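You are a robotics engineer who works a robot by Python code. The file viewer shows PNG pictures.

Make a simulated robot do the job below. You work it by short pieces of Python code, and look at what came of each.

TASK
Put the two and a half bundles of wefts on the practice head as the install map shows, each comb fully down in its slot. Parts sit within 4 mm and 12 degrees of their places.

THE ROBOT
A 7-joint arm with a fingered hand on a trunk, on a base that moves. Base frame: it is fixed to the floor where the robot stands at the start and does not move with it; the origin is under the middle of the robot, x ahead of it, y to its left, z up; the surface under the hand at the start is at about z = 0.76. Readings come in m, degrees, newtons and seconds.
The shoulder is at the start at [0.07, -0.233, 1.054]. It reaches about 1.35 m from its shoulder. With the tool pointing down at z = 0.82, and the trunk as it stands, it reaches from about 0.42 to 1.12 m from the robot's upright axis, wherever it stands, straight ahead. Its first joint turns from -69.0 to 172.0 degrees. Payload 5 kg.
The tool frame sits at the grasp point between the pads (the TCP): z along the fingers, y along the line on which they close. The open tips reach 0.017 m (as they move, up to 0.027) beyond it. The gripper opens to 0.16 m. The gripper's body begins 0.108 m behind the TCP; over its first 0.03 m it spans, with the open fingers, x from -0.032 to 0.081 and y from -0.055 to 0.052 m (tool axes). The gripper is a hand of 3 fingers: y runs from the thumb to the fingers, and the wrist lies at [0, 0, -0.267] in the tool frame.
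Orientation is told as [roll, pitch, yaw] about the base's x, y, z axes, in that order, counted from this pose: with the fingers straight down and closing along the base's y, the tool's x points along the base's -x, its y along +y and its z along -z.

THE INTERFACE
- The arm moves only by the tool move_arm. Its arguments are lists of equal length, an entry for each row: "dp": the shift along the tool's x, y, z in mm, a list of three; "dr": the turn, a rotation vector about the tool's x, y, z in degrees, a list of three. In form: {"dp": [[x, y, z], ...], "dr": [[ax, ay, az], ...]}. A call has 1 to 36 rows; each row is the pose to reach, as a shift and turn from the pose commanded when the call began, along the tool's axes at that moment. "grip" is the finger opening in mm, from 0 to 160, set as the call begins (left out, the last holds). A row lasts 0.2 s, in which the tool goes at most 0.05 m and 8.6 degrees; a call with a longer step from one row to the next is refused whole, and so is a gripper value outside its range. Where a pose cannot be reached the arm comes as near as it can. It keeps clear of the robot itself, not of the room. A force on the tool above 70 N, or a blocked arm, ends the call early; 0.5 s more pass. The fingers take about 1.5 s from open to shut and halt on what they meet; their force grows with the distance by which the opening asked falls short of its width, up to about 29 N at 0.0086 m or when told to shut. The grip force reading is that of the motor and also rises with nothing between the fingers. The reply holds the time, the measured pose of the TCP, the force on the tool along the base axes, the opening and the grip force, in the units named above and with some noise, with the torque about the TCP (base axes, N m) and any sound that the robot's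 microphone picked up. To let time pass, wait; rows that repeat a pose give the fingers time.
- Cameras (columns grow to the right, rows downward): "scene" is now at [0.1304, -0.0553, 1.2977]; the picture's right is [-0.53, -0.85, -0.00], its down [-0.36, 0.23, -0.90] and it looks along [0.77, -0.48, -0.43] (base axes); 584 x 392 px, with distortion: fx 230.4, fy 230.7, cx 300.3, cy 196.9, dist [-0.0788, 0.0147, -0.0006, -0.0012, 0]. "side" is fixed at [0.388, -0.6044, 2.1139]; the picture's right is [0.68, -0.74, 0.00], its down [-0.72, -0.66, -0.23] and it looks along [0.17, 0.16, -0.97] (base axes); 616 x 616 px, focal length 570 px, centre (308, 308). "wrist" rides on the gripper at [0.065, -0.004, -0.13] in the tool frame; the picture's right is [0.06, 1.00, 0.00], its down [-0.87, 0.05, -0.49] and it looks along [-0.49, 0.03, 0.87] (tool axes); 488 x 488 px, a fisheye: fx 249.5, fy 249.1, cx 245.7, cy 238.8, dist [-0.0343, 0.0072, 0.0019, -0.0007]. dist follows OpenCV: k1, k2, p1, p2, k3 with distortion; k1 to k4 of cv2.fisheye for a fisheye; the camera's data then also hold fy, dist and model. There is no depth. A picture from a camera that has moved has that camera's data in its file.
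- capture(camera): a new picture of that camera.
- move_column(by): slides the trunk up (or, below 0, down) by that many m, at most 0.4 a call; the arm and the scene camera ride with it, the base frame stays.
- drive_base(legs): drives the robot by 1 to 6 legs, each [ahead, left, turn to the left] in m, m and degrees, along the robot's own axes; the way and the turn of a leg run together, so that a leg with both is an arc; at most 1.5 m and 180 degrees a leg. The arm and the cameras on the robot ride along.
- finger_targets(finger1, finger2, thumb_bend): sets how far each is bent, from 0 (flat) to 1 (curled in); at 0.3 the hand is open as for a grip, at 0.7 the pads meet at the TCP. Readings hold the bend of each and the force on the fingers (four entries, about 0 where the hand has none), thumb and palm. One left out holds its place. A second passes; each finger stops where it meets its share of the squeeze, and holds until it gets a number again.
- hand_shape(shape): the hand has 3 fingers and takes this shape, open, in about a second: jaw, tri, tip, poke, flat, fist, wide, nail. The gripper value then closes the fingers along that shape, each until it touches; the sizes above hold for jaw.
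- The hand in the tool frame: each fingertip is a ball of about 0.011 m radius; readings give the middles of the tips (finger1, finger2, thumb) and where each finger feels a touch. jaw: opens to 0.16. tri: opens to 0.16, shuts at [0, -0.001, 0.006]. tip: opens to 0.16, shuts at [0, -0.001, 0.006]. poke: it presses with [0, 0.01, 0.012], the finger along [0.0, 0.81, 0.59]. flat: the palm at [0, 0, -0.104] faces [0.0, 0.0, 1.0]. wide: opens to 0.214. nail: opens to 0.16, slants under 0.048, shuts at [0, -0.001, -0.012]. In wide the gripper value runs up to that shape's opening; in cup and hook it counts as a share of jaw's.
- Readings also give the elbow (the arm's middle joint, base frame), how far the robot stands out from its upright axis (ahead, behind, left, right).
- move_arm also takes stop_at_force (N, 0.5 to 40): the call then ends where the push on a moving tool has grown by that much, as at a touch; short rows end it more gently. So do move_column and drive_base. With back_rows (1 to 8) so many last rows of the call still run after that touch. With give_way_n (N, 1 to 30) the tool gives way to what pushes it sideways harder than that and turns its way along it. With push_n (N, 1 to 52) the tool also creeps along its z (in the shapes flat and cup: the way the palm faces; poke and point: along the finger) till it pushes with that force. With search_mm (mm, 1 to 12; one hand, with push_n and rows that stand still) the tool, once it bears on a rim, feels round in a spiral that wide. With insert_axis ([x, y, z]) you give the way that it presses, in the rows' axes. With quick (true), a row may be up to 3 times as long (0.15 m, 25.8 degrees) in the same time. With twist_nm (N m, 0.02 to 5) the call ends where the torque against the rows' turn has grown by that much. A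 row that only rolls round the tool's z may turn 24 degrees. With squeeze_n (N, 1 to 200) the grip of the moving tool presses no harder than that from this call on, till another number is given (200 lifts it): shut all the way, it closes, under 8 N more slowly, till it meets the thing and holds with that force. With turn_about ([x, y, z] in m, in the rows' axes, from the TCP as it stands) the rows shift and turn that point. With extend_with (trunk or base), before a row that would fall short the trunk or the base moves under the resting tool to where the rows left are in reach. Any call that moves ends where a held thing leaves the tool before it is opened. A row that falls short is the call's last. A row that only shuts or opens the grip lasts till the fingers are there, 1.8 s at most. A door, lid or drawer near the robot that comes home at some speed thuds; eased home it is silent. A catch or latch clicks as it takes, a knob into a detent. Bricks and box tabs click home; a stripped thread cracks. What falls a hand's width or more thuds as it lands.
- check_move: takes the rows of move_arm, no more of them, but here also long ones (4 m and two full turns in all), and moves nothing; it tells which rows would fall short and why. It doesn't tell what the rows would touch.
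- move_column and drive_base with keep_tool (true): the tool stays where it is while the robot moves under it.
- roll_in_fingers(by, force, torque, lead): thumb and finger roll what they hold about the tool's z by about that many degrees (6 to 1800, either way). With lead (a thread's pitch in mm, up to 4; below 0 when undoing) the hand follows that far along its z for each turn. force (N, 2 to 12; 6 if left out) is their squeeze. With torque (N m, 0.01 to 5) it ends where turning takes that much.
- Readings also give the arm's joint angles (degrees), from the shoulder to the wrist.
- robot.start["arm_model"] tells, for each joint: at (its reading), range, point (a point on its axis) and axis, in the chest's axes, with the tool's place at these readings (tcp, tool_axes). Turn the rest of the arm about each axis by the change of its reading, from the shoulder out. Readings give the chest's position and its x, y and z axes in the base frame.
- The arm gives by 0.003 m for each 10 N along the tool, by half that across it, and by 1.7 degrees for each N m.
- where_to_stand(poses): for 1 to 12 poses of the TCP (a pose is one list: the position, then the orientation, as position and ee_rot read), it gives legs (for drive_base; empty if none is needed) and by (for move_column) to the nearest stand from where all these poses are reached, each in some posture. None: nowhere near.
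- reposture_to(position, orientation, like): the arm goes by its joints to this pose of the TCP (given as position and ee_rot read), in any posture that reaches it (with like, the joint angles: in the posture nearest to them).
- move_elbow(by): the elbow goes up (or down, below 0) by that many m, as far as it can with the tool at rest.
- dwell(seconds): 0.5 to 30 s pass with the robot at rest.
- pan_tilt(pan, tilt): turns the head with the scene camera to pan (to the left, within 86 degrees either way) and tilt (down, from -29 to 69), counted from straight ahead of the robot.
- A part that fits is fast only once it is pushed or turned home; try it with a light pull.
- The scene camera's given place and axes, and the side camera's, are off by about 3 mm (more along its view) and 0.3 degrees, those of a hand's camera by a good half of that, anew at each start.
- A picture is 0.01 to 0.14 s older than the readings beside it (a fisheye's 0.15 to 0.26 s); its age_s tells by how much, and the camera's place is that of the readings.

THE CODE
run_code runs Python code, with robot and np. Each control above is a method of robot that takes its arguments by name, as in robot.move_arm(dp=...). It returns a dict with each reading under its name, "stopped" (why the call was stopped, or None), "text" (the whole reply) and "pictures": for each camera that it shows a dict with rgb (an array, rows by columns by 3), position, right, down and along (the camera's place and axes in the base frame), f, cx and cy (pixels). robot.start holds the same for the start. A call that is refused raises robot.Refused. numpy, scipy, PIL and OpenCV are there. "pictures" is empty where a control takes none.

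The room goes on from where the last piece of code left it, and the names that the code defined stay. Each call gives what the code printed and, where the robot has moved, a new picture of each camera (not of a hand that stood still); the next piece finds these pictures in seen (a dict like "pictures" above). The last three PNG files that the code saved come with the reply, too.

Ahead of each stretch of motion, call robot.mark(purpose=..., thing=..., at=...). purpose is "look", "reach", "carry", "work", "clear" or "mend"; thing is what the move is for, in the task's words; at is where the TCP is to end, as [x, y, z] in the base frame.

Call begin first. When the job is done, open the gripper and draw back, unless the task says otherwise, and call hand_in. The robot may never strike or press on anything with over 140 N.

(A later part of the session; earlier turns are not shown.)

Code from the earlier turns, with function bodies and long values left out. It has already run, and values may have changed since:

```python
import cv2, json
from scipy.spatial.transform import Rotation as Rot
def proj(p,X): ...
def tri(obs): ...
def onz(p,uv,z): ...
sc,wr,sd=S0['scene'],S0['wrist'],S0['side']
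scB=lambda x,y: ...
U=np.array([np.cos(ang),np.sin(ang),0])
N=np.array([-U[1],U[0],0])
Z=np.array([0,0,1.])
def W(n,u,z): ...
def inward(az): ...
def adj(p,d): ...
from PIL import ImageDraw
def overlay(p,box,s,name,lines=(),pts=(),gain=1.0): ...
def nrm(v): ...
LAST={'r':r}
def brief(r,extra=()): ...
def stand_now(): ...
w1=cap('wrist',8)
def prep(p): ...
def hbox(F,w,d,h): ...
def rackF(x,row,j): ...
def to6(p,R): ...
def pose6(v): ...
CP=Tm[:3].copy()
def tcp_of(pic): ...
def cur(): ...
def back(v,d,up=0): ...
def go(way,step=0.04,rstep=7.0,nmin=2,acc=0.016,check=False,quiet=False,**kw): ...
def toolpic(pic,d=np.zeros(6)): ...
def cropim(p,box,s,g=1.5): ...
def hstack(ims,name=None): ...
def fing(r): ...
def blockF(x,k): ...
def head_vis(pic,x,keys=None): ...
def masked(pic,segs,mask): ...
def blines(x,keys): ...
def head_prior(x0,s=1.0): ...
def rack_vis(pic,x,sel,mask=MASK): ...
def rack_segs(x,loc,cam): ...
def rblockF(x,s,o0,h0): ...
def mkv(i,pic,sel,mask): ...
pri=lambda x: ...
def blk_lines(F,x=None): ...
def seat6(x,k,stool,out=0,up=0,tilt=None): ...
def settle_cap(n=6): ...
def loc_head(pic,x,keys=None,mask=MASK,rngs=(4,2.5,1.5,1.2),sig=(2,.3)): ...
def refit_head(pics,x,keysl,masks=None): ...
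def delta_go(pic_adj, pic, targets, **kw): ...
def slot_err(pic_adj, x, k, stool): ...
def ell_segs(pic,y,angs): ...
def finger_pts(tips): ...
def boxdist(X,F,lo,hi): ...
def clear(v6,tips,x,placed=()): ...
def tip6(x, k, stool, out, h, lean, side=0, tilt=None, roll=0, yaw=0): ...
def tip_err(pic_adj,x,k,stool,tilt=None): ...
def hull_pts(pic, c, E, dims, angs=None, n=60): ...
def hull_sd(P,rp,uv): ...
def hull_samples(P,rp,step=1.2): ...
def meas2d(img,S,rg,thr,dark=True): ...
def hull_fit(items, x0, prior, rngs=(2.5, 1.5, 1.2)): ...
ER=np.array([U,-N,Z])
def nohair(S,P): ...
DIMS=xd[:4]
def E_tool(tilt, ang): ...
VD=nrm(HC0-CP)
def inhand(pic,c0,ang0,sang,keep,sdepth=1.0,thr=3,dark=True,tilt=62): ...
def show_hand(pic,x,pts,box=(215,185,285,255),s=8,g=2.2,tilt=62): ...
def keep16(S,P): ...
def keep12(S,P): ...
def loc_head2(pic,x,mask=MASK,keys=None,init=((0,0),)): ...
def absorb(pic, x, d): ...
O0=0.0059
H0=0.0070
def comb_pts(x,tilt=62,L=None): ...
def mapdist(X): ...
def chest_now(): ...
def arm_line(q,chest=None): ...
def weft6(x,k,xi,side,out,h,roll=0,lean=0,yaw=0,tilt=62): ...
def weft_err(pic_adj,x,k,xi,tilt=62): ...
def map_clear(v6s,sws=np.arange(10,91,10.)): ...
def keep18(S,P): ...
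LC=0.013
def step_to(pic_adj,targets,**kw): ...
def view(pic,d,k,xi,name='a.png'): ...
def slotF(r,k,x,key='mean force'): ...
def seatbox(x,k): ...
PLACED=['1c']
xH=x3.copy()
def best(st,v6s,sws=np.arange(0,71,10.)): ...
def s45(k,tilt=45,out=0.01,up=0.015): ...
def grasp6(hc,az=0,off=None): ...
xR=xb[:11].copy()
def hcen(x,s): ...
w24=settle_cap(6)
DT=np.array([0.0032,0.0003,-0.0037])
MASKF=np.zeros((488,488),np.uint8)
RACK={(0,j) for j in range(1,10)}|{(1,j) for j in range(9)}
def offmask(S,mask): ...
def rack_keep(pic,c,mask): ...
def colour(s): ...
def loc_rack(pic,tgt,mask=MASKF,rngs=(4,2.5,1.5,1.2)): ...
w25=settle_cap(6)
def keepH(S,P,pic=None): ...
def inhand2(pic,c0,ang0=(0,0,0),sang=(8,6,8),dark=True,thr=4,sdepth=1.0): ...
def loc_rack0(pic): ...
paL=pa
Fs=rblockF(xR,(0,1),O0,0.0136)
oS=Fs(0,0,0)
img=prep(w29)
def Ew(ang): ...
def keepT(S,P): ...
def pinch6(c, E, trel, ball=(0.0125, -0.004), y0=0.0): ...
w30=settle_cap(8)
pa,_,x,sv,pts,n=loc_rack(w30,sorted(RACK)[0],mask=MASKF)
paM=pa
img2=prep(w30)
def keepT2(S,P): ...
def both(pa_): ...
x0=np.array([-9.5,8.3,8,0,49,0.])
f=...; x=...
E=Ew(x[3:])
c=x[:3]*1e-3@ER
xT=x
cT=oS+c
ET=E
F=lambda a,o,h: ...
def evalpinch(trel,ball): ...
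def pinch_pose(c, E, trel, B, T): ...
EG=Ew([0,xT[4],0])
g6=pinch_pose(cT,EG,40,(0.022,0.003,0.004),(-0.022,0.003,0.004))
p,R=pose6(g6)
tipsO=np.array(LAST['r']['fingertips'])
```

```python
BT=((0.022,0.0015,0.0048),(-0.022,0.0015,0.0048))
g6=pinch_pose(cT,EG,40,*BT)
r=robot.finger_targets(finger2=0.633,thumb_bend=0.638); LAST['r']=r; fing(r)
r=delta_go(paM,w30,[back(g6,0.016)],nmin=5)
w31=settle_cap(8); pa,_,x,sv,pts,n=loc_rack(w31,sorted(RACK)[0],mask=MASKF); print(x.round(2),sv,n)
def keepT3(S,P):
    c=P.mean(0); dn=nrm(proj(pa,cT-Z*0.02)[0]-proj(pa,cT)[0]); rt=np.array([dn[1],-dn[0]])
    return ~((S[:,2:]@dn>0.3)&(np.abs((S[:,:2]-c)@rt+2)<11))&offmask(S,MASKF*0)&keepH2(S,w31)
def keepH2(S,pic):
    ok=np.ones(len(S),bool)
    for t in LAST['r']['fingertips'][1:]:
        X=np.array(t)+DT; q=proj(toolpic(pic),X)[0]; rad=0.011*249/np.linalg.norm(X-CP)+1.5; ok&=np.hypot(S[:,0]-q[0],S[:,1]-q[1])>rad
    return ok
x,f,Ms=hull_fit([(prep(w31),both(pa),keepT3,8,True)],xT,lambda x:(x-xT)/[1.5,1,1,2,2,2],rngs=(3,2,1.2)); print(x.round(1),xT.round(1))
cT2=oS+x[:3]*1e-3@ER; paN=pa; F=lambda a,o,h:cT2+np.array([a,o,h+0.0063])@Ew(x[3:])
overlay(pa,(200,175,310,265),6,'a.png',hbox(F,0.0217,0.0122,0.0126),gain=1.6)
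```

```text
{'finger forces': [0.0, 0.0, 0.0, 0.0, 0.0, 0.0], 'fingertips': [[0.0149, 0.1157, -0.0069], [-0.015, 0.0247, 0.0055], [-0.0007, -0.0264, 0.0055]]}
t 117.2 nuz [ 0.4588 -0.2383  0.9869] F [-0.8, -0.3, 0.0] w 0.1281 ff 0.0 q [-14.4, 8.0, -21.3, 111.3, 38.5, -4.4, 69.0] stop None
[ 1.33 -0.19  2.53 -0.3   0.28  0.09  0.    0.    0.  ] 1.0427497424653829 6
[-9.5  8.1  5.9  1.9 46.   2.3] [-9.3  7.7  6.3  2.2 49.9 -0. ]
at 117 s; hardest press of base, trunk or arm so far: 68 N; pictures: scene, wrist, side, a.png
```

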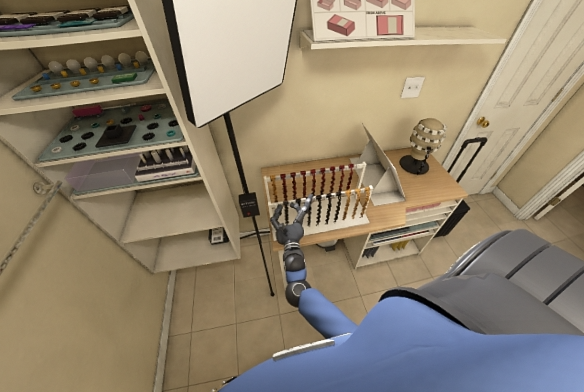

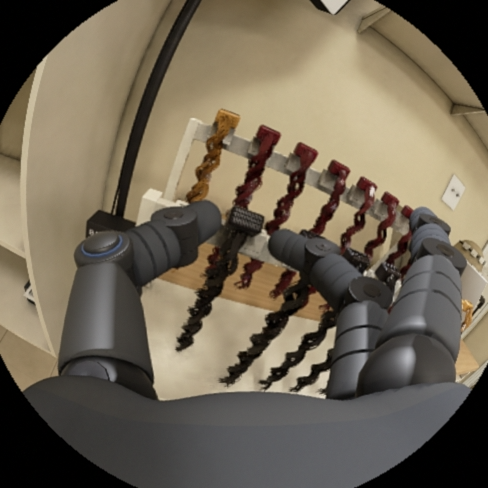

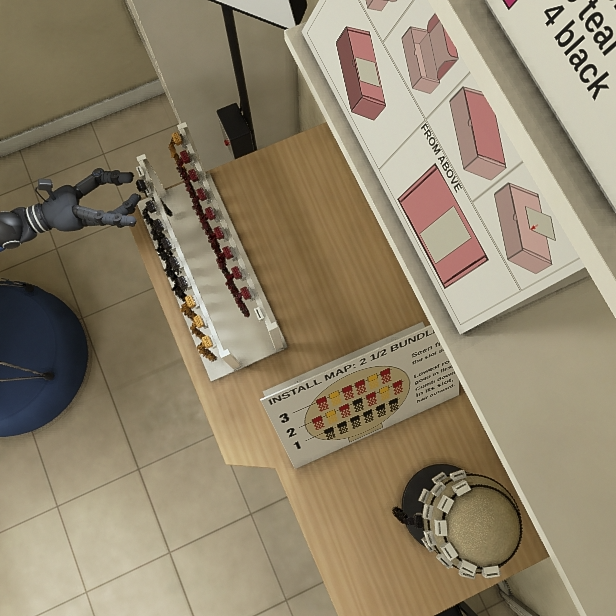

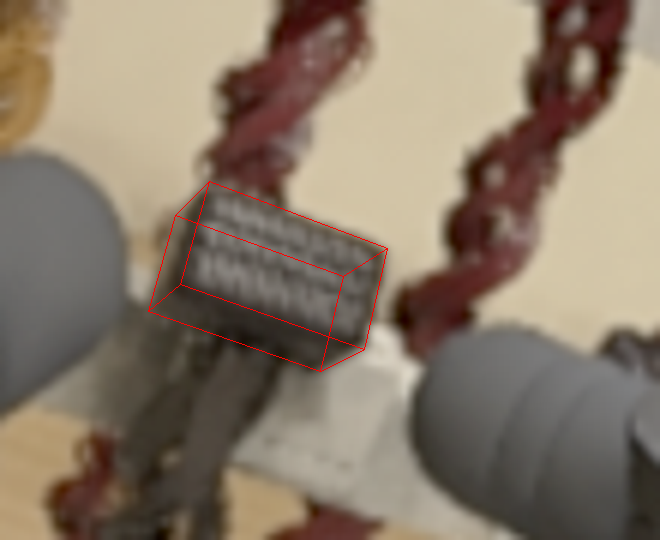

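```python
EG=Ew([0,48,0]); g6=pinch_pose(cT2+U*0.001,EG,42,*BT)
r=delta_go(paN,w31,[g6],nmin=4,stop_at_force=5); print(r['ft_torque'])
w32=settle_cap(6); pa,_,x,sv,pts,n=loc_rack(w32,sorted(RACK)[0],mask=MASKF); p,R=tcp_of(pa)
tp_=np.array(r['fingertips']); print('balls in header frame',[(EG@(p+R@(t+DT)-cT2)*1e3).round(1) for t in tp_[1:]])
cropim(w32,(200,185,310,265),6,1.7).save('a.png')
```

```text
t 118.5 nuz [ 0.4745 -0.2376  0.9878] F [-1.1, 1.2, 2.9] w 0.1269 ff 1.6 q [-13.1, 8.2, -20.7, 110.5, 37.8, -5.2, 69.2] stop None
[0.05, -0.08, 0.05]
balls in header frame [array([24.9,  0.8,  8.8]), array([-26.6,   1.1,   5.1])]
at 119 s; hardest press of base, trunk or arm so far: 68 N; pictures: scene, wrist, side, a.png
```

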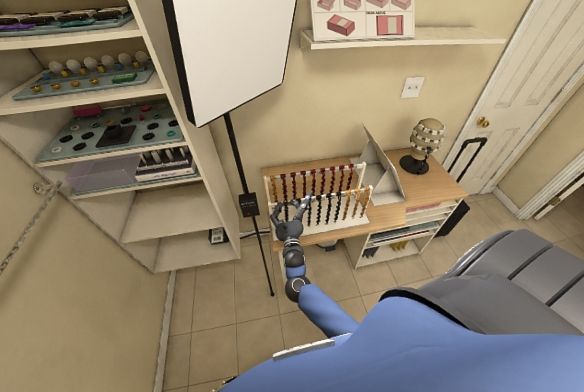

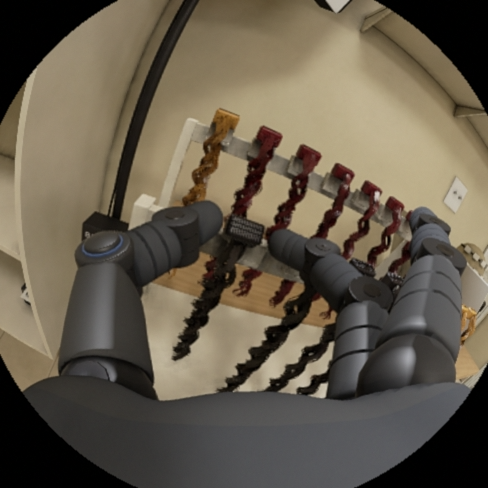

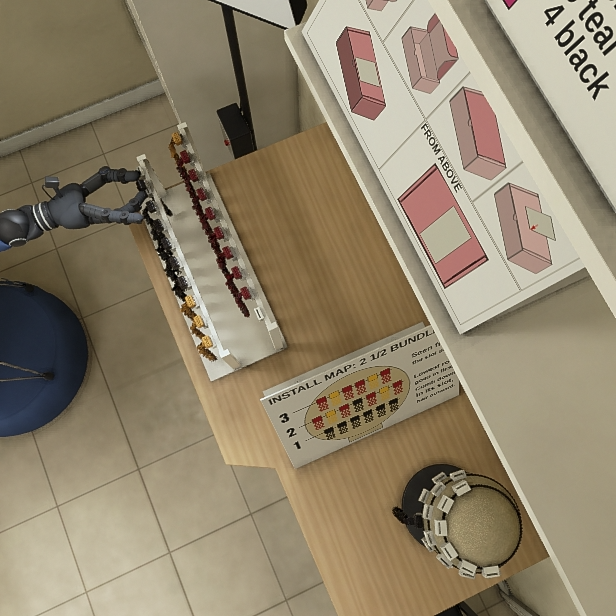

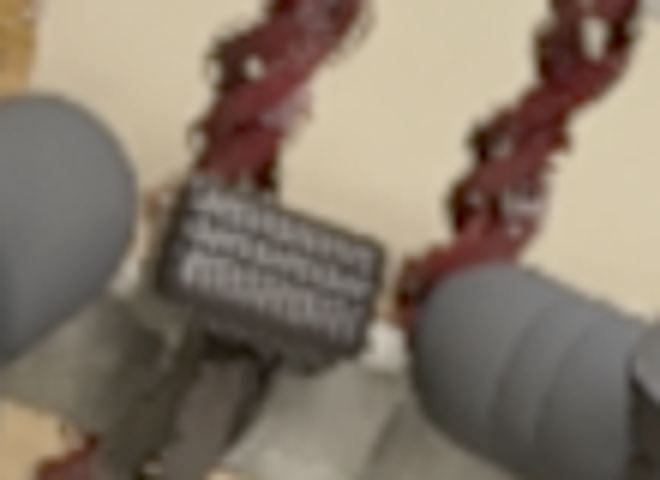

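```python
r=robot.finger_targets(finger2=0.70,thumb_bend=0.68); LAST['r']=r; brief(r,['bend','touch']); fing(r)
w33=settle_cap(6); pa,_,x,sv,pts,n=loc_rack(w33,sorted(RACK)[0],mask=MASKF); p,R=tcp_of(pa)
def keepT4(S,P):
    c=P.mean(0); dn=nrm(proj(pa,cT-Z*0.02)[0]-proj(pa,cT)[0]); rt=np.array([dn[1],-dn[0]])
    return ~((S[:,2:]@dn>0.3)&(np.abs((S[:,:2]-c)@rt+2)<11))&keepH2(S,w33)
xT2=np.array([-9.5,8.1,5.9,1.9,47,1.])
x,f,Ms=hull_fit([(prep(w33),both(pa),keepT4,8,True)],xT2,lambda x:(x-xT2)/[2,1.5,1.5,5,5,5],rngs=(3,2,1.2)); print(x.round(1))
c_=oS+x[:3]*1e-3@ER; E_=Ew(x[3:]); print('balls',[(E_@(p+R@(np.array(t)+DT)-c_)*1e3).round(1) for t in r['fingertips'][1:]],'touch',[(E_@(p+R@(np.array(t)+DT)-c_)*1e3).round(1) for t in r['touch'][1:] if t])
F=lambda a,o,h:c_+np.array([a,o,h+0.0063])@E_
overlay(pa,(200,185,310,265),6,'a.png',hbox(F,0.0217,0.0122,0.0126),gain=1.6)
```

```text
t 119.8 nuz [ 0.474  -0.2378  0.987 ] F [-1.2, 0.8, 1.7] w 0.124 ff 2.6 q [-13.1, 8.2, -20.7, 110.5, 37.9, -5.2, 69.1] stop None ('bend', [0.1, 0.65, 0.67]) ('touch', [None, [-0.0122, 0.0096, 0.0084], [-0.0037, -0.0161, 0.0093]])
    {'finger forces': [0.0, 2.5, 0.0, 0.0, 2.8, 0.0], 'fingertips': [[0.0149, 0.1157, -0.0069], [-0.0147, 0.0189, 0.0076], [0.0004, -0.0218, 0.0073]]}
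[-10.2   8.6   6.7   3.3  42.7   3.5]
balls [array([21.2,  2.1,  5.6]), array([-21.9,  -0.8,   1.4])] touch [array([11.8,  1.4,  3.5]), array([-14.9,  -0.5,  -0.6])]
at 120 s; hardest press of base, trunk or arm so far: 68 N; pictures: scene, wrist, side, a.png
```

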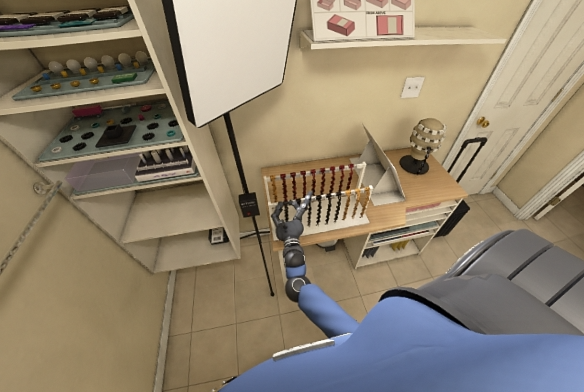

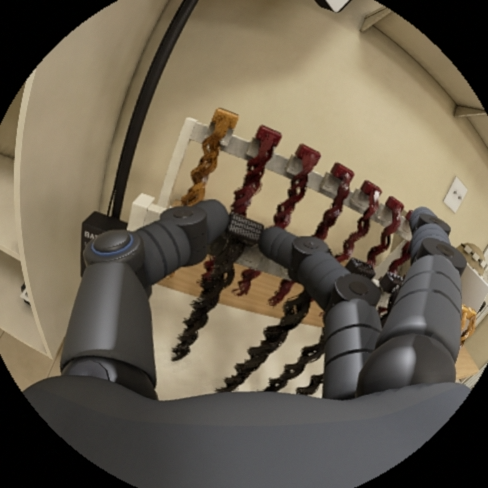

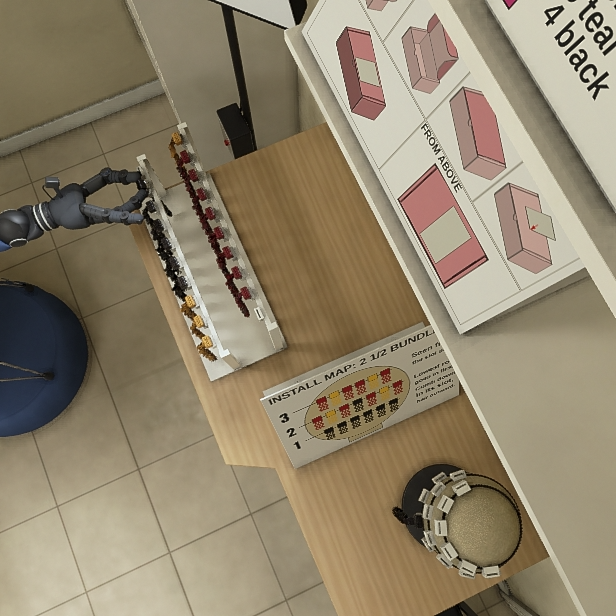

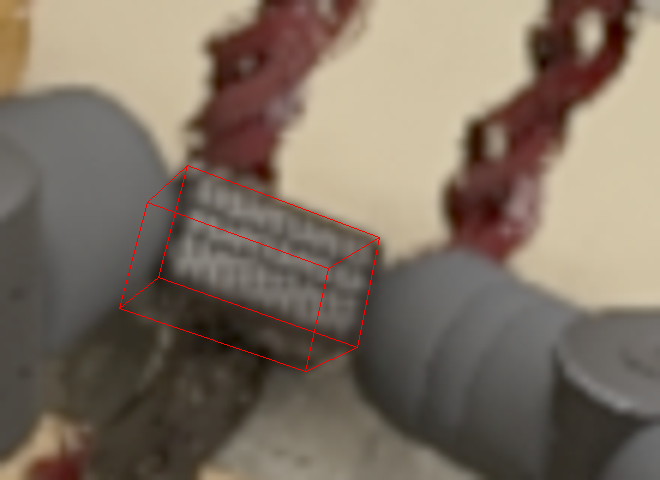

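```python
v=to6(*cur())
r=robot.finger_targets(finger2=0.70,thumb_bend=0.68); LAST['r']=r; fing(r)
r=go([v+[-0.002,0,0.006,0,0,0],v+[-0.018,0,0.016,0,-8,0],v+[-0.045,0.01,0.04,0,-25,0]],step=0.015,acc=0.005,rstep=5); fing(r); print(r.get('touch'))
w34=settle_cap(8)
def E_rel(Ehand,ang): return Rot.from_rotvec(np.radians(ang)*np.array([1,1,1])).as_matrix()
def fit_held(pic,c0,E0,sang=(6,8,6),sdepth=1.0,dark=True,thr=4,rngs=(3,2,1.2)):
    # c0,E0: header centre and axes in the tool frame; returns refined ones; angles are roll, lean, yaw about E0
    tp=toolpic(pic); img=prep(pic)
    Ef=lambda a:E0@Rot.from_rotvec(np.radians(-a[0]*E0[1]+a[1]*E0[0]+a[2]*E0[2])).as_matrix().T
    hp=proj(tp,[c0+np.array([0,o,h])@E0 for o,h in [(.007,-.002),(.011,-.003),(.015,-.008),(.017,-.015),(.017,-.024)]])
    def keep(S,P): return keepH2(S,pic)&(np.linalg.norm(S[:,None,:2]-hp,axis=2).min(1)>12)
    x0=np.r_[c0*1e3,0,0,0]; vd=nrm(c0-CP)
    x,f,Ms=hull_fit([(img,lambda x:hull_pts(tp,x[:3]*1e-3,Ef(x[3:]),DIMS),keep,thr,dark)],x0,lambda x:np.r_[(x[:3]-x0[:3])@vd/sdepth,(x[:3]-x0[:3])/4,x[3:]/np.array(sang)],rngs=rngs)
    return x[:3]*1e-3,Ef(x[3:]),x[3:].round(1),round(np.std(f.fun),2),Ms[0]
def show_held(pic,c,E,pts,box=(215,185,290,260),s=6,g=1.8):
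    F=lambda a,o,h:c+np.array([a,o,h+0.0063])@E; q=[c+np.array([a,-O0,h])@E for a,h in [(-.0085,-H0),(-.0085,-H0-LC),(.0085,-H0-LC),(.0085,-H0)]]
    im=overlay(toolpic(pic),box,s,None,hbox(F,0.0217,0.0122,0.0126)+[(q[i],q[i+1],(255,255,0)) for i in range(3)],gain=g); d=ImageDraw.Draw(im)
    for q in (pts+.5-np.array(box[:2]))*s: d.ellipse([q[0]-1,q[1]-1,q[0]+1,q[1]+1],fill=(0,255,0))
    return im
c0=R.T@(c_-p); E0=Ew([2,45,2])@R
cH,EH,an,sv,pts=fit_held(w34,c0,E0); print((cH*1e3).round(1),(c0*1e3).round(1),an,sv)
hstack([show_held(w34,cH,EH,pts),cropim(w34,(215,185,290,260),6,1.8)],'a.png')
```

```text
{'finger forces': [0.0, 7.6, 0.0, 0.0, 8.2, 0.1], 'fingertips': [[0.0149, 0.1157, -0.0069], [-0.0147, 0.0221, 0.0102], [-0.0003, -0.0159, 0.0054]]}
t 123.2 nuz [ 0.4266 -0.2259  1.0259] F [-0.4, -0.8, -0.2] w 0.1177 ff 7.6 q [-13.4, 3.2, -18.1, 127.9, 44.6, -42.1, 50.9] stop None
   rows 10 err [-0.2  0.5 -0.   0.1  0.4  0.1]
    {'finger forces': [0.1, 7.8, 0.0, 0.1, 7.8, 0.1], 'fingertips': [[0.0149, 0.1157, -0.0069], [-0.0147, 0.0226, 0.0098], [-0.0003, -0.0159, 0.0054]]}
[None, [-0.0121, 0.0145, 0.0078], [-0.0036, -0.0074, 0.0065]]
[-5.6  1.4  6.7] [-6.  -1.9  6.6] [-0.3 -1.3 -0.5] 0.63
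at 123 s; hardest press of base, trunk or arm so far: 68 N; pictures: scene, wrist, side, a.png
```

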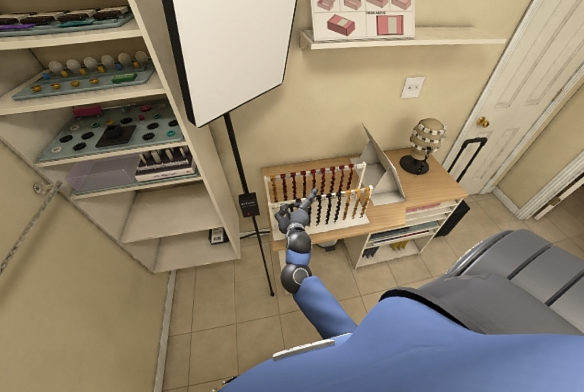

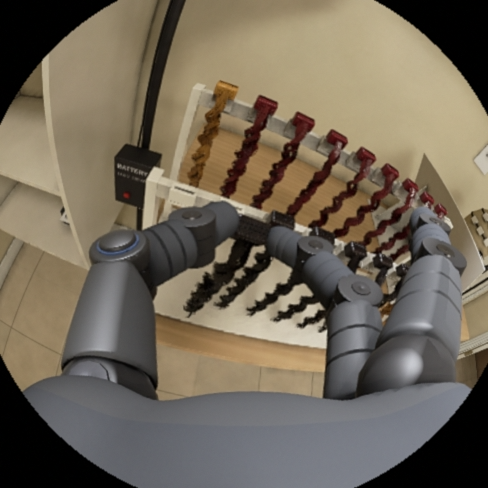

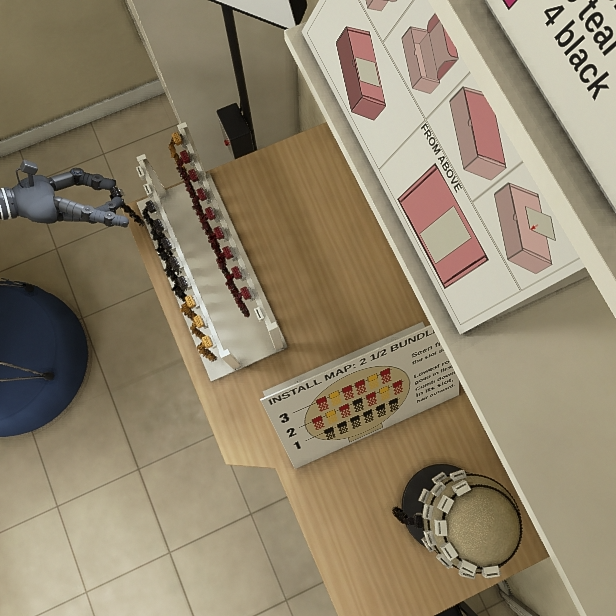

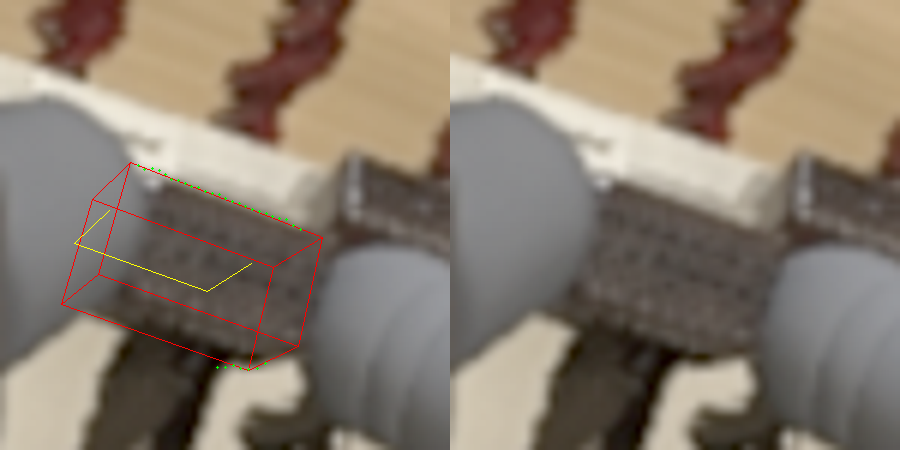

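```python
LC=0.012
def rotE(E,axis,deg): return E@Rot.from_rotvec(nrm(np.array(axis,float))*np.radians(deg)).as_matrix().T
print(E0.round(3)); EH=rotE(E0,np.cross(E0[0],VD),5.0); print(EH[0].round(3))
tp_=np.array(LAST['r']['fingertips']); mid=(tp_[1]+tp_[2])/2+DT; cH=cH+EH[0]*((mid-cH)@EH[0]); print(cH*1e3)
def tipT(c,E): return c+np.array([0,-O0,-H0-LC])@E
def slotE(x,k):
    F,az=blockF(x,k); inw=inward(az); return F(0,0,0),np.array([np.cross(inw,Z),-inw,Z])
def wpose(x,k,c,E,side,out,h,roll=0,lean=0,yaw=0):
    o,Es=slotE(x,k); Ew_=Es@Rot.from_rotvec(np.radians(-roll*Es[1]+lean*Es[0]+yaw*Z)).as_matrix().T; R=Ew_.T@E
    return to6(o+np.array([side,out,h])*1e-3@Es-R@tipT(c,E),R)
def werr(pa,x,k,c,E):
    p,R=tcp_of(pa); o,Es=slotE(x,k); d=Es@(p+R@tipT(c,E)-o); rv=np.degrees(Rot.from_matrix((E@R.T).T@Es).as_rotvec())
    return np.r_[d*1e3,-rv@Es[1],rv@Es[0],rv[2]].round(1)
k='1b'; so=wpose(xH,k,cH,EH,0,35,8,8,4); 
for a in [(0,0,5,8,4),(0,0,-3,6,3),(0,0,-12,0,0)]: v=wpose(xH,k,cH,EH,*a); print(clear(v,tp_,xH,PLACED))
map_clear([so,v],np.arange(20,81,20.))
robot.mark(purpose="carry",thing="second black weft",at=[float(x) for x in W(*v[:3])])
r=go([[0.425,-0.1,1.04,0,62,-15],[0.43,0.22,1.05,-12,62,-15],[0.50,0.43,1.05,-38,58,-15],[0.64,0.50,1.02,-52,53,-14],so],check=True,step=0.04); fing(r)
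w35=settle_cap(8); d35,sv,a,b=loc_head(w35,xH); print(d35.round(2),sv,a,b)
c2,E2,an,sv,pts=fit_held(w35,cH,EH,sang=(4,6,4)); print((c2*1e3).round(1),an,sv); print(werr(adj(w35,d35),xH,k,cH,EH))
hstack([show_held(w35,c2,E2,pts,g=2.2),overlay(adj(w35,d35),(120,40,360,265),2,None,blines(xH,head_vis(w35,xH)))],'a.png')
```

```text
[[-0.361  0.928  0.091]
 [-0.679 -0.195 -0.708]
 [ 0.639  0.317 -0.701]]
[-0.388  0.906  0.171]
[-5.9943  2.3656  6.8627]
 29.5 2d   |   5.8 2c   |   4.6 2b  
 24.6 2d   |   6.8 head |   5.2 head
 16.4 2d   |   3.9 1b   |   1.3 1b  
[  0.731   0.555   0.995 -57.927  48.955 -21.109] map [0.12 0.15 0.16 0.16] m [31. 27. 19. -8.]
[  0.757   0.582   0.975 -65.751  46.356 -32.701] map [0.13 0.16 0.17 0.17] m [12. 15. 13.  1.]
t 129.2 nuz [0.7299 0.5554 0.995 ] F [-0.6, 0.1, -0.9] w 0.1173 ff 7.5 q [23.6, 50.0, -2.4, 58.8, -8.4, -60.5, 138.7] stop None
   rows 27 err [-0.9  0.4 -2.9 -0.   0.  -0.2]
    {'finger forces': [0.1, 7.7, 0.0, 0.0, 7.7, 0.0], 'fingertips': [[0.0149, 0.1157, -0.0069], [-0.0147, 0.0226, 0.0098], [-0.0003, -0.0159, 0.0054]]}
[-1.22  0.85  1.24  0.07  0.07 -0.06] 0.5796963661218815 116 122
[-6.6  4.1  6.3] [-11.5  -1.9  -3.8] 0.65
[ 2.  36.5  6.2  7.8  3.9  0.1]
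at 130 s; hardest press of base, trunk or arm so far: 68 N; pictures: scene, wrist, side, a.png
```

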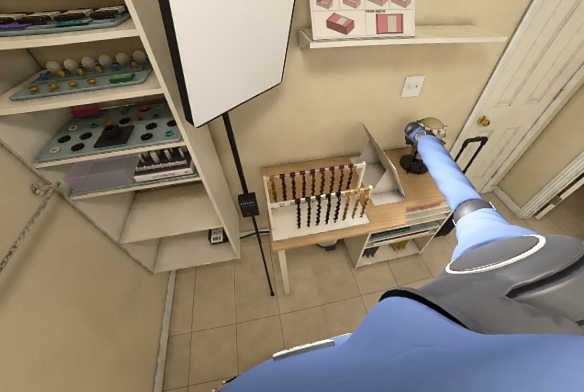

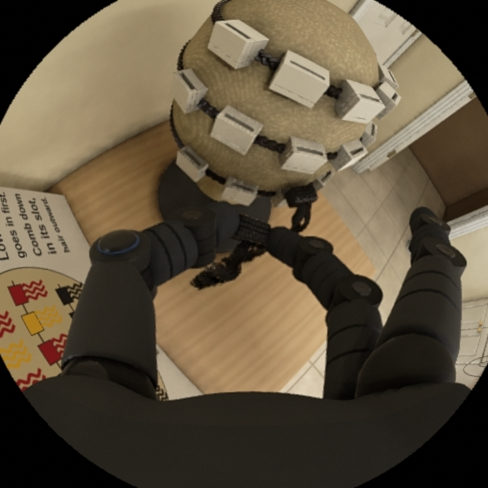

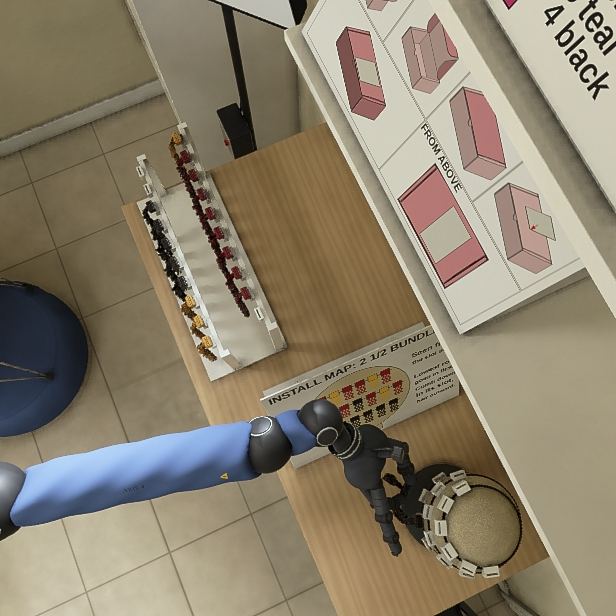

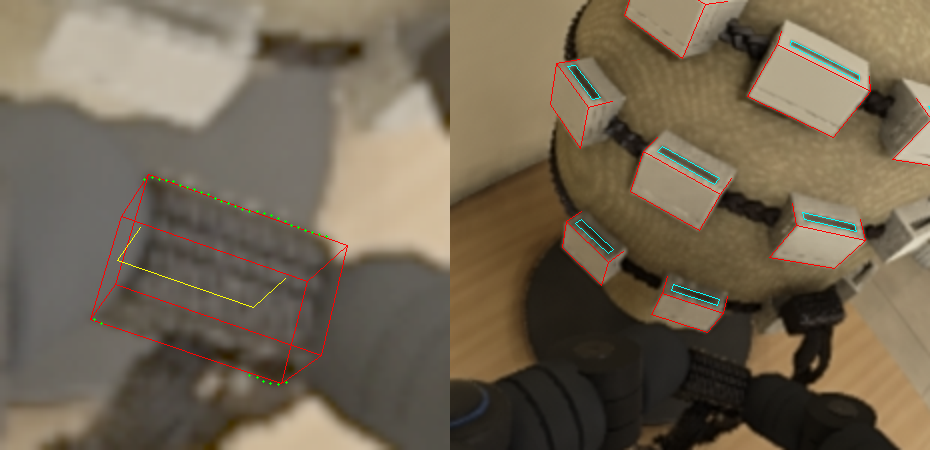

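```python
pa24=loc_rack(w24,(0,2))[0]; pa25=loc_rack(w25,(0,2))[0]; c1=hcen(xR,(0,1))
def tipblob(pic,guess,rad=9):
    g=cv2.cvtColor(pic['rgb'],cv2.COLOR_RGB2GRAY).astype(float); u,v=np.meshgrid(np.arange(488),np.arange(488)); m=(np.hypot(u-guess[0],v-guess[1])<rad)
    bg=np.percentile(g[m],90); w=np.clip((bg-g)/bg-0.25,0,1)*m; return np.array([(w*u).sum(),(w*v).sum()])/w.sum()
hstack([cropim(w24,(215,240,275,300),5,1.3),cropim(w25,(210,245,270,305),5,1.3),cropim(w34,(175,260,235,320),5,1.3),cropim(w35,(180,240,240,300),5,1.5)],'a.png')
X,f=tri([(w1,np.array([258,299.])),(sc,scB(275,634))]); print('tip by tri',(ER@(X-c1)*1e3).round(1),f)
for nm,pic,q,c,Es in [('rest24',pa24,(241,281),c1,ER),('rest25',pa25,(236,295),c1,ER)]:
    print(nm,[(Es@(onz(pic,q,c[2]-h)-c)*1e3).round(1)[:2] for h in (0.17,0.18)])
p,R=tcp_of(adj(w35,d35)); c=p+R@cH; Es=slotE(xH,'1b')[1]; print('now',[(Es@(onz(adj(w35,d35),(195,284),c[2]-h)-c)*1e3).round(1)[:2] for h in (0.17,0.18)])
p,R=tcp_of(w34); c=p+R@cH; print('w34',[(ER@(onz(w34,(192,310),c[2]-h)-c)*1e3).round(1)[:2] for h in (0.17,0.18)], np.degrees(Rot.from_matrix((EH@R.T).T@ER).as_rotvec())@np.array([N,U,Z]).T)
```

```text
tip by tri [   1.6   16.7 -192.4] [ 1.139  -2.0598 -1.167   2.3254]
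rest24 [array([ 0.3, 24.5]), array([ 0.4, 22.6])]
rest25 [array([-1.3, 25.9]), array([-1.2, 24.7])]
now [array([-7.4, 18.7]), array([-6.4, 17.5])]
w34 [array([-4.2,  1.6]), array([-3.1, -1.8])] [ 7.9699 20.9315  3.6081]
at 130 s; hardest press of base, trunk or arm so far: 68 N; pictures: a.png
```

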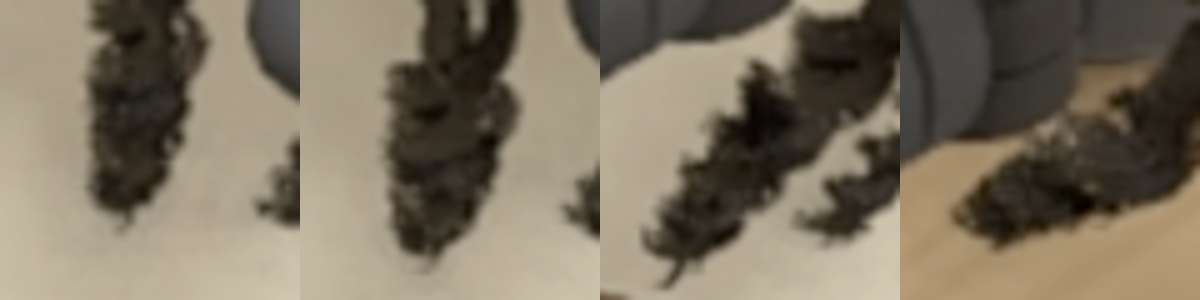

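```python
EH=rotE(rotE(EH,-EH[1],-6.0),EH[2],-2.0); cH=cH+EH[0]*0.0007+(c2-cH)*0.5*np.array([1,0,1])
def look_head(n=6):
    w=settle_cap(n); d,sv,a,b=loc_head(w,xH); 
    if sv>0.8 or a<0.85*b: print('  !! poor head fit',d.round(1),sv,a,b)
    return adj(w,d)
pa=adj(w35,d35)
r=delta_go(pa,w35,[wpose(xH,k,cH,EH,-0.8,0,6,8,2)],nmin=5,stop_at_force=5)
pa=look_head(); print(werr(pa,xH,k,cH,EH))
robot.mark(purpose="work",thing="comb of the second black weft into its slot",at=[float(x) for x in W(*wpose(xH,k,cH,EH,0,0,-12)[:3])])
r=step_to(pa,[wpose(xH,k,cH,EH,-0.8+s,0,h,ro,2) for s,h,ro in [(0,5,8),(0,3,8),(0,1,8),(0,-0.5,8),(0.2,-2,7),(0.4,-3,6),(0.4,-3,6),(0.4,-3,6)]],stop_at_force=5); fing(r); print(slotF(r,k,xH))
pb=look_head(); print(werr(pb,xH,k,cH,EH))
hstack([cropim(pa,(215,185,290,260),6,2.2),cropim(pb,(215,185,290,260),6,2.2)],'a.png')
```

```text
t 132.3 nuz [0.7559 0.5844 0.9941] F [-0.4, 0.7, -0.1] w 0.1235 ff 2.1 q [27.9, 49.0, 2.2, 51.1, -12.5, -52.3, 136.5] stop stopped in row 5: the force on the tool changed by as much as was asked; the commanded pose now lies on the row's line, as far along as the tool got
[-1.7 -0.5  5.6  7.9  2.  -0.1]
t 135.3 nuz [0.7543 0.5829 0.986 ] F [-0.3, 1.6, 0.6] w 0.1164 ff 6.6 q [28.5, 48.9, 0.3, 50.0, -11.1, -52.6, 135.4] stop None
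    {'finger forces': [0.0, 6.3, 0.0, 0.0, 6.4, 0.1], 'fingertips': [[0.0149, 0.1157, -0.0069], [-0.0157, 0.0196, 0.0091], [-0.0003, -0.0148, 0.0042]]}
[0.36 0.91 0.73]
[-0.1  0.4 -3.4  6.   2.1 -0.1]
at 136 s; hardest press of base, trunk or arm so far: 68 N; pictures: scene, wrist, side, a.png
```

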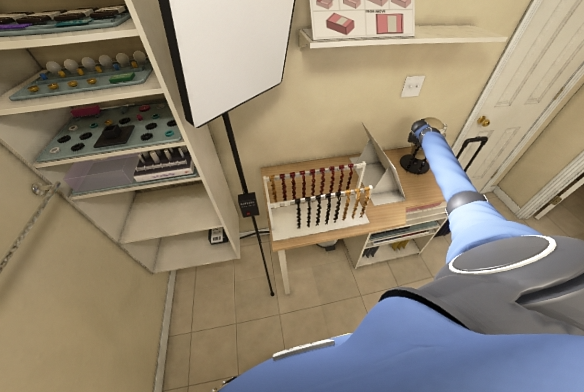

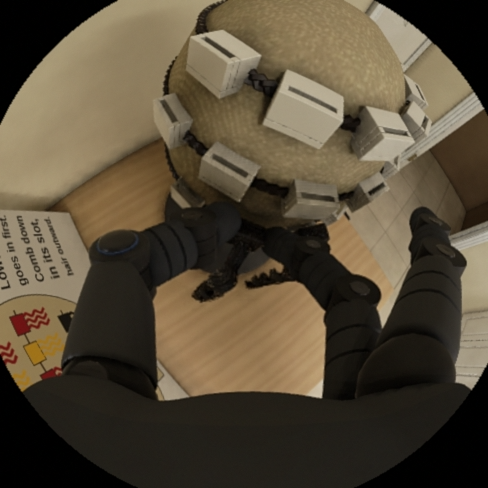

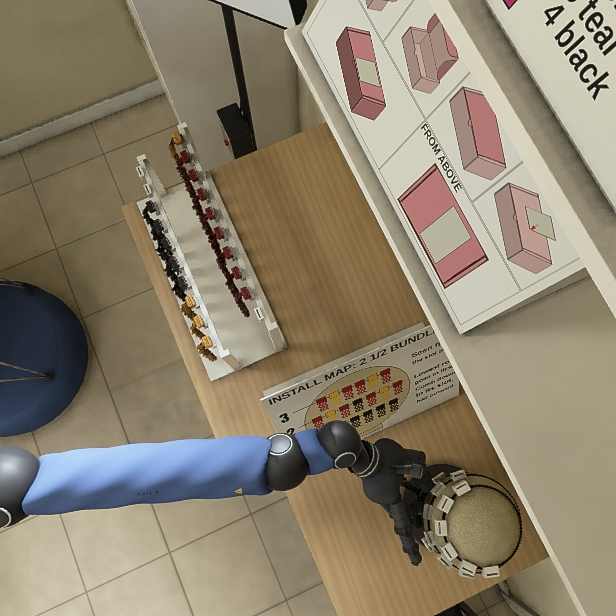

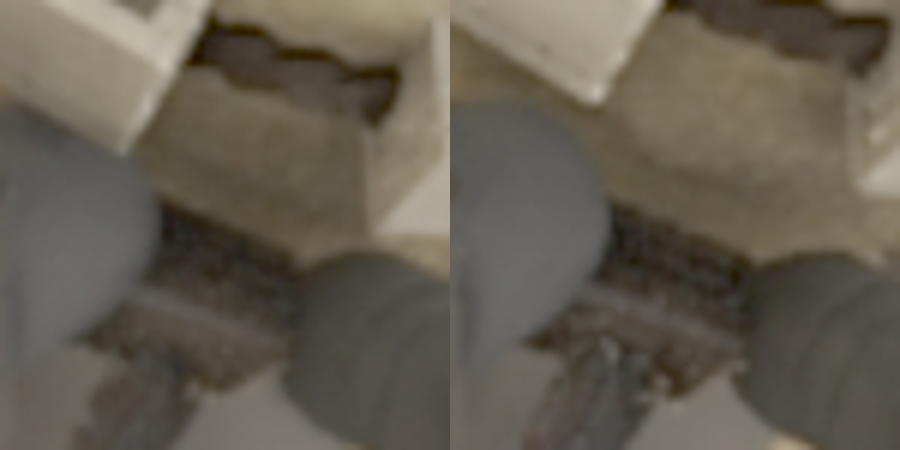

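```python
pb=look_head(14); p,R=tcp_of(pb); c=p+R@cH; o,Es=slotE(xH,k)
print('hair',[(Es@(onz(pb,(197,295),c[2]-h)-c)*1e3).round(1)[:2] for h in (0.19,)],'touch',r['touch'])
res_=[]
for dz,dl,dr in [(0.003,-12,3),(0.003,-20,6),(0.0,-8,0)]:
    E1=rotE(rotE(EH,EH[0],dl),-EH[1],dr); c1_=cH+VD*dz+np.array([-0.002,-0.001,-0.001])
    c2,E2,an,sv,pts=fit_held(pb,c1_,E1,sang=(10,10,10),sdepth=3,thr=3); res_.append((c2,E2,pts))
    print((c2*1e3).round(1),an,sv,werr(pb,xH,k,c2,E2),'balls',[(E2@(np.array(t)+DT-c2)*1e3).round(1) for t in r['fingertips'][1:]])
hstack([show_held(pb,*res_[0],g=2.4),show_held(pb,*res_[1],g=2.4),overlay(pb,(215,185,290,260),6,None,blines(xH,[k]),gain=2.4)],'a.png')
```

```text
hair [array([-12.6,  34.5])] touch [None, [-0.0125, 0.0125, 0.0078], [-0.0025, -0.0089, 0.0055]]
[-7.9 -0.2  5.5] [ 6.9 -8.5  3.8] 0.91 [ -6.5   9.8  -4.6  16.1 -18.1   4.8] balls [array([19.5,  2.3,  6.3]), array([-18.3,  -0.4,   3.2])]
[-8.9  0.6  7.2] [6.7 0.8 5.9] 0.76 [ -6.7   8.7  -5.9  19.5 -16.6   6.8] balls [array([17.5,  4. ,  8.4]), array([-20. ,  -0.4,   3.3])]
[-7.4 -0.3  4.6] [  8.5 -10.1   3. ] 0.84 [ -6.3   9.2  -3.8  14.6 -15.8   3.4] balls [array([20.2,  1. ,  5.2]), array([-17.7,  -0.7,   3. ])]
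at 136 s; hardest press of base, trunk or arm so far: 68 N; pictures: a.png
```

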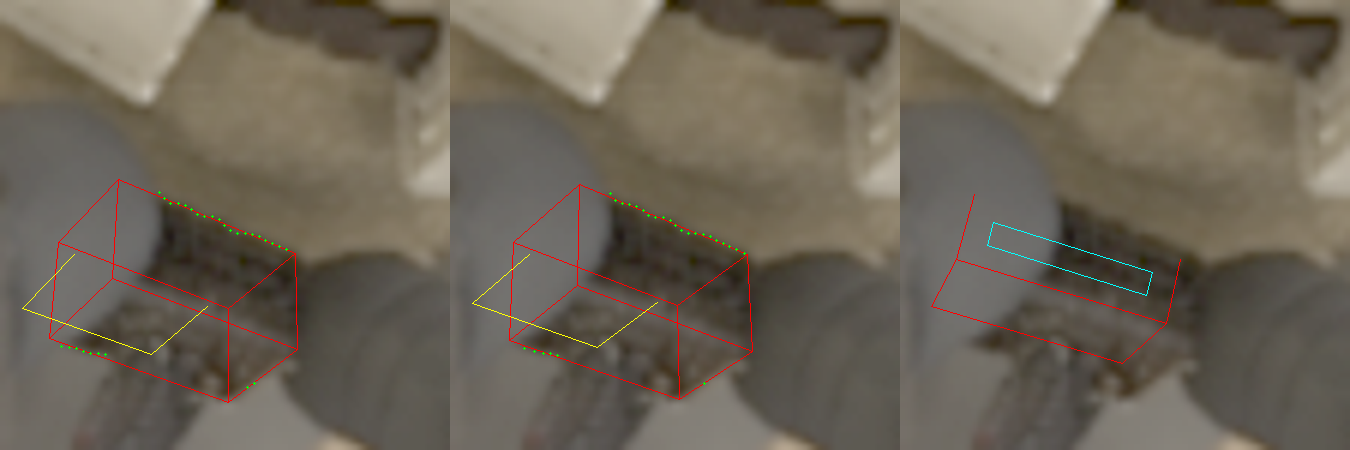

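```python
LC=0.0155
cH=(res_[0][0]+res_[2][0])/2; EH=rotE(rotE(res_[0][1],res_[0][1][0],4.5),-res_[0][1][1],-2.5); print(werr(pb,xH,k,cH,EH))
tp_=np.array(r['fingertips'])
so=wpose(xH,k,cH,EH,-1,22,6,12,0)
for a in [(-1,0,7,12,0),(-1,0,0,12,0),(0,0,-6,8,0),(0,0,-15,3,0)]: v=wpose(xH,k,cH,EH,*a); print(clear(v,tp_,xH,PLACED))
map_clear([so,v],np.arange(20,81,20.))
robot.mark(purpose="mend",thing="second black weft",at=[float(x) for x in W(*v[:3])])
e=werr(pb,xH,k,cH,EH)
r=delta_go(pb,pb,[wpose(xH,k,cH,EH,e[0]*.7,19,e[2]+4,e[3],e[4]*.6,e[5]*.6),so],nmin=6); fing(r); print(mapdist(arm_line(np.array(r['joint angles']))).min())
pa=look_head(14); print(werr(pa,xH,k,cH,EH))
c2,E2,an,sv,pts=fit_held(pa,cH,EH,sang=(6,6,6),sdepth=1.5,thr=3); print((cH*1e3).round(1),(c2*1e3).round(1),an,sv,werr(pa,xH,k,c2,E2))
hstack([show_held(pa,c2,E2,pts,g=2.4),cropim(pa,(215,185,290,260),6,2.4),cropim(pa,(180,260,255,335),6,1.5)],'a.png')
```

```text
[ -6.7   9.2  -7.6  13.8 -13.5   4.7]
 44.2 2d   |   3.5 2c   |  -4.1 2b  
 41.2 2d   |   6.5 head |   1.8 head
 38.6 2d   |   6.3 head |   2.0 head
 33.3 2d   |   4.0 1b   |   1.7 1b  
[  0.738   0.569   0.998 -59.096  60.256 -17.296] map [0.08 0.09 0.12 0.13] m [31. 32. 32.  3.]
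[  0.754   0.584   0.977 -64.029  61.74  -27.449] map [0.06 0.06 0.09 0.11] m [16. 18. 21. 13.]
t 138.1 nuz [0.7377 0.5697 0.998 ] F [-0.1, 0.1, -0.3] w 0.1164 ff 6.1 q [23.1, 50.8, -11.6, 57.8, 9.7, -55.5, 137.1] stop None
    {'finger forces': [0.1, 6.3, 0.0, 0.1, 6.2, 0.0], 'fingertips': [[0.0149, 0.1157, -0.0069], [-0.0157, 0.0196, 0.0091], [-0.0003, -0.0148, 0.0042]]}
0.11729311111866791
[-0.6 23.2  6.5 11.9 -0.6  0.1]
[-7.6 -0.2  5. ] [-7.  -0.4  4.8] [ 2.9  0.5 -0.1] 1.03 [-2.  22.9  7.4 14.8 -0.1 -0. ]
at 138 s; hardest press of base, trunk or arm so far: 68 N; pictures: scene, wrist, side, a.png
```

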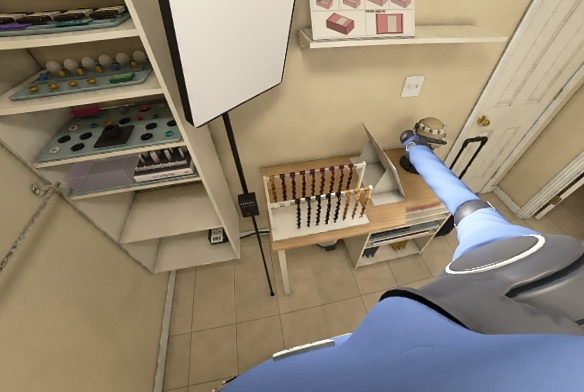

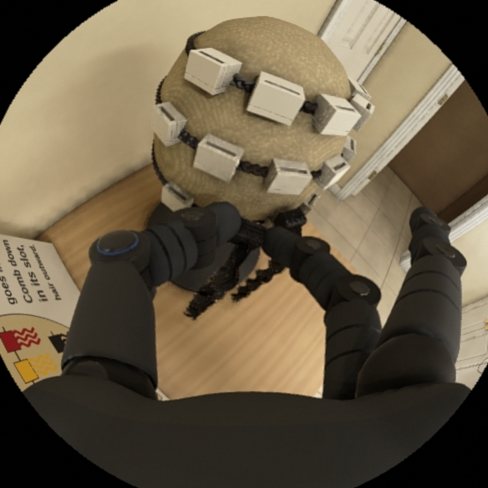

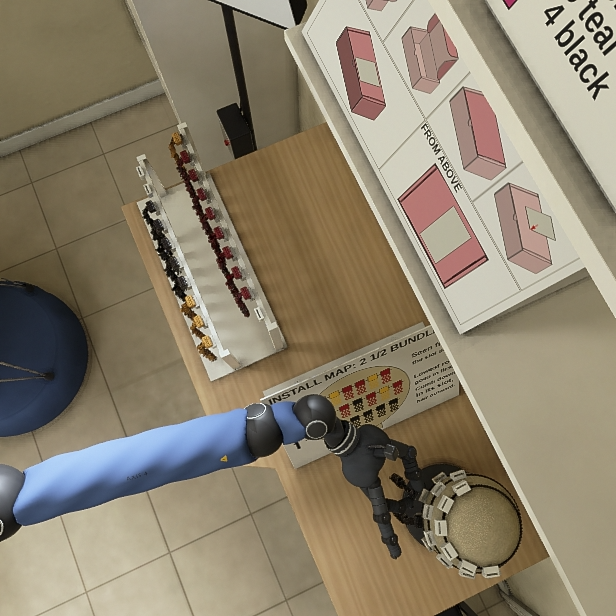

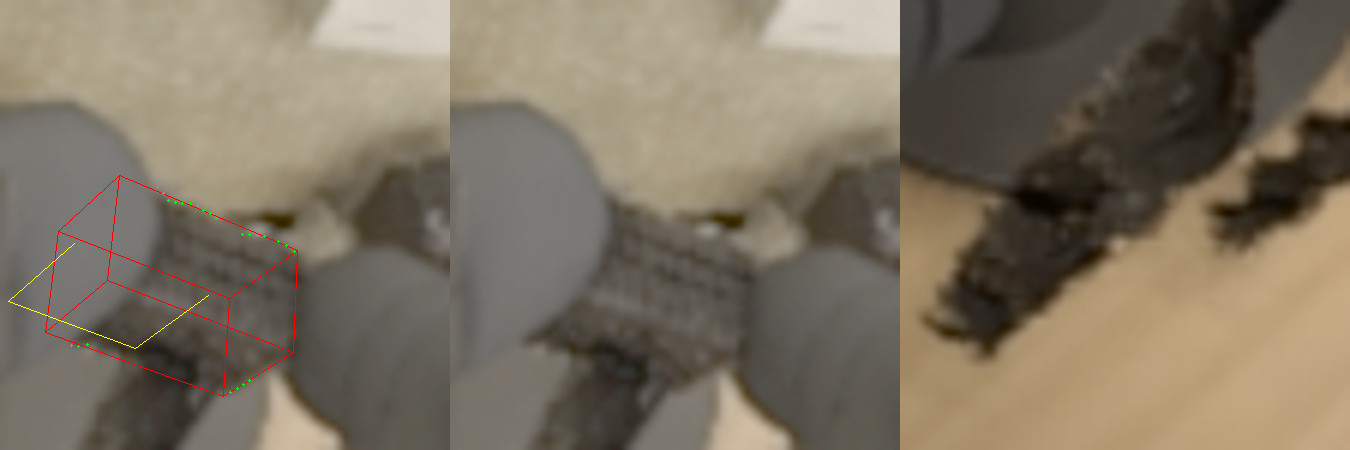

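```python
import types, time
pa=look_head(8); k='1b'
tp_=LAST['r']['fingertips']; print(tp_)
c2,E2,ang,sv,pts=fit_held(pa,cH,EH); print(c2.round(4),ang,sv)
print(werr(pa,xH,k,cH,EH),werr(pa,xH,k,c2,E2))
for v_ in [(-1,0,7,12,0),(-1,0,4,12,0),(-1,0,3,8,0),(-1,0,3,6,0),(-1,0,3,12,6),(-1,0,3,12,10),(-1,0,0,12,0),(-1,0,-4,8,0),(-1,0,-15,3,0)]:
    v=wpose(xH,k,cH,EH,*v_); print(v_,v.round(3),clear(v,tp_,xH,PLACED))
im1=overlay(pa,(0,0,488,488),1.6,None,blines(xH,head_vis(pa,xH))+seatbox(xH,'1c'),gain=1.4)
hstack([im1,show_held(pa,c2,E2,pts,box=(205,175,305,275),s=7)],'a.png')
```

```text
[[0.0149, 0.1157, -0.0069], [-0.0157, 0.0196, 0.0091], [-0.0003, -0.0148, 0.0042]]
[-0.0071 -0.0004  0.005 ] [ 2.4  0.1 -0.3] 1.0
[-0.6 23.2  6.5 11.9 -0.6  0.1] [-1.8 22.9  7.1 14.3 -0.5 -0.3]
(-1, 0, 7, 12, 0) [  0.751   0.586   0.999 -59.096  60.256 -17.296]  44.2 2d   |   3.5 2c   |  -4.1 2b  
(-1, 0, 4, 12, 0) [  0.751   0.586   0.996 -59.096  60.256 -17.296]  42.8 2d   |   5.7 2c   |  -1.2 2b  
(-1, 0, 3, 8, 0) [  0.753   0.585   0.995 -61.334  60.821 -21.845]  42.4 2d   |   4.6 2c   |   0.8 2b  
(-1, 0, 3, 6, 0) [  0.754   0.584   0.995 -62.427  61.161 -24.098]  42.6 2d   |   3.8 2c   |   1.4 2b  
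(-1, 0, 3, 12, 6) [  0.749   0.584   0.994 -59.343  66.165 -16.457]  48.3 2d   |   9.0 head |   1.1 2b  
(-1, 0, 3, 12, 10) [  0.748   0.582   0.993 -59.549  70.1   -15.889]  52.0 2d   |  10.3 h1c  |   2.4 2b  
(-1, 0, 0, 12, 0) [  0.751   0.586   0.992 -59.096  60.256 -17.296]  41.2 2d   |   6.5 head |   1.8 head
(-1, 0, -4, 8, 0) [  0.753   0.585   0.988 -61.334  60.821 -21.845]  38.8 2d   |   6.1 head |   2.1 head
(-1, 0, -15, 3, 0) [  0.755   0.583   0.977 -64.029  61.74  -27.449]  32.6 2d   |   3.5 1b   |   2.1 1b
at 138 s; hardest press of base, trunk or arm so far: 68 N; pictures: a.png
```

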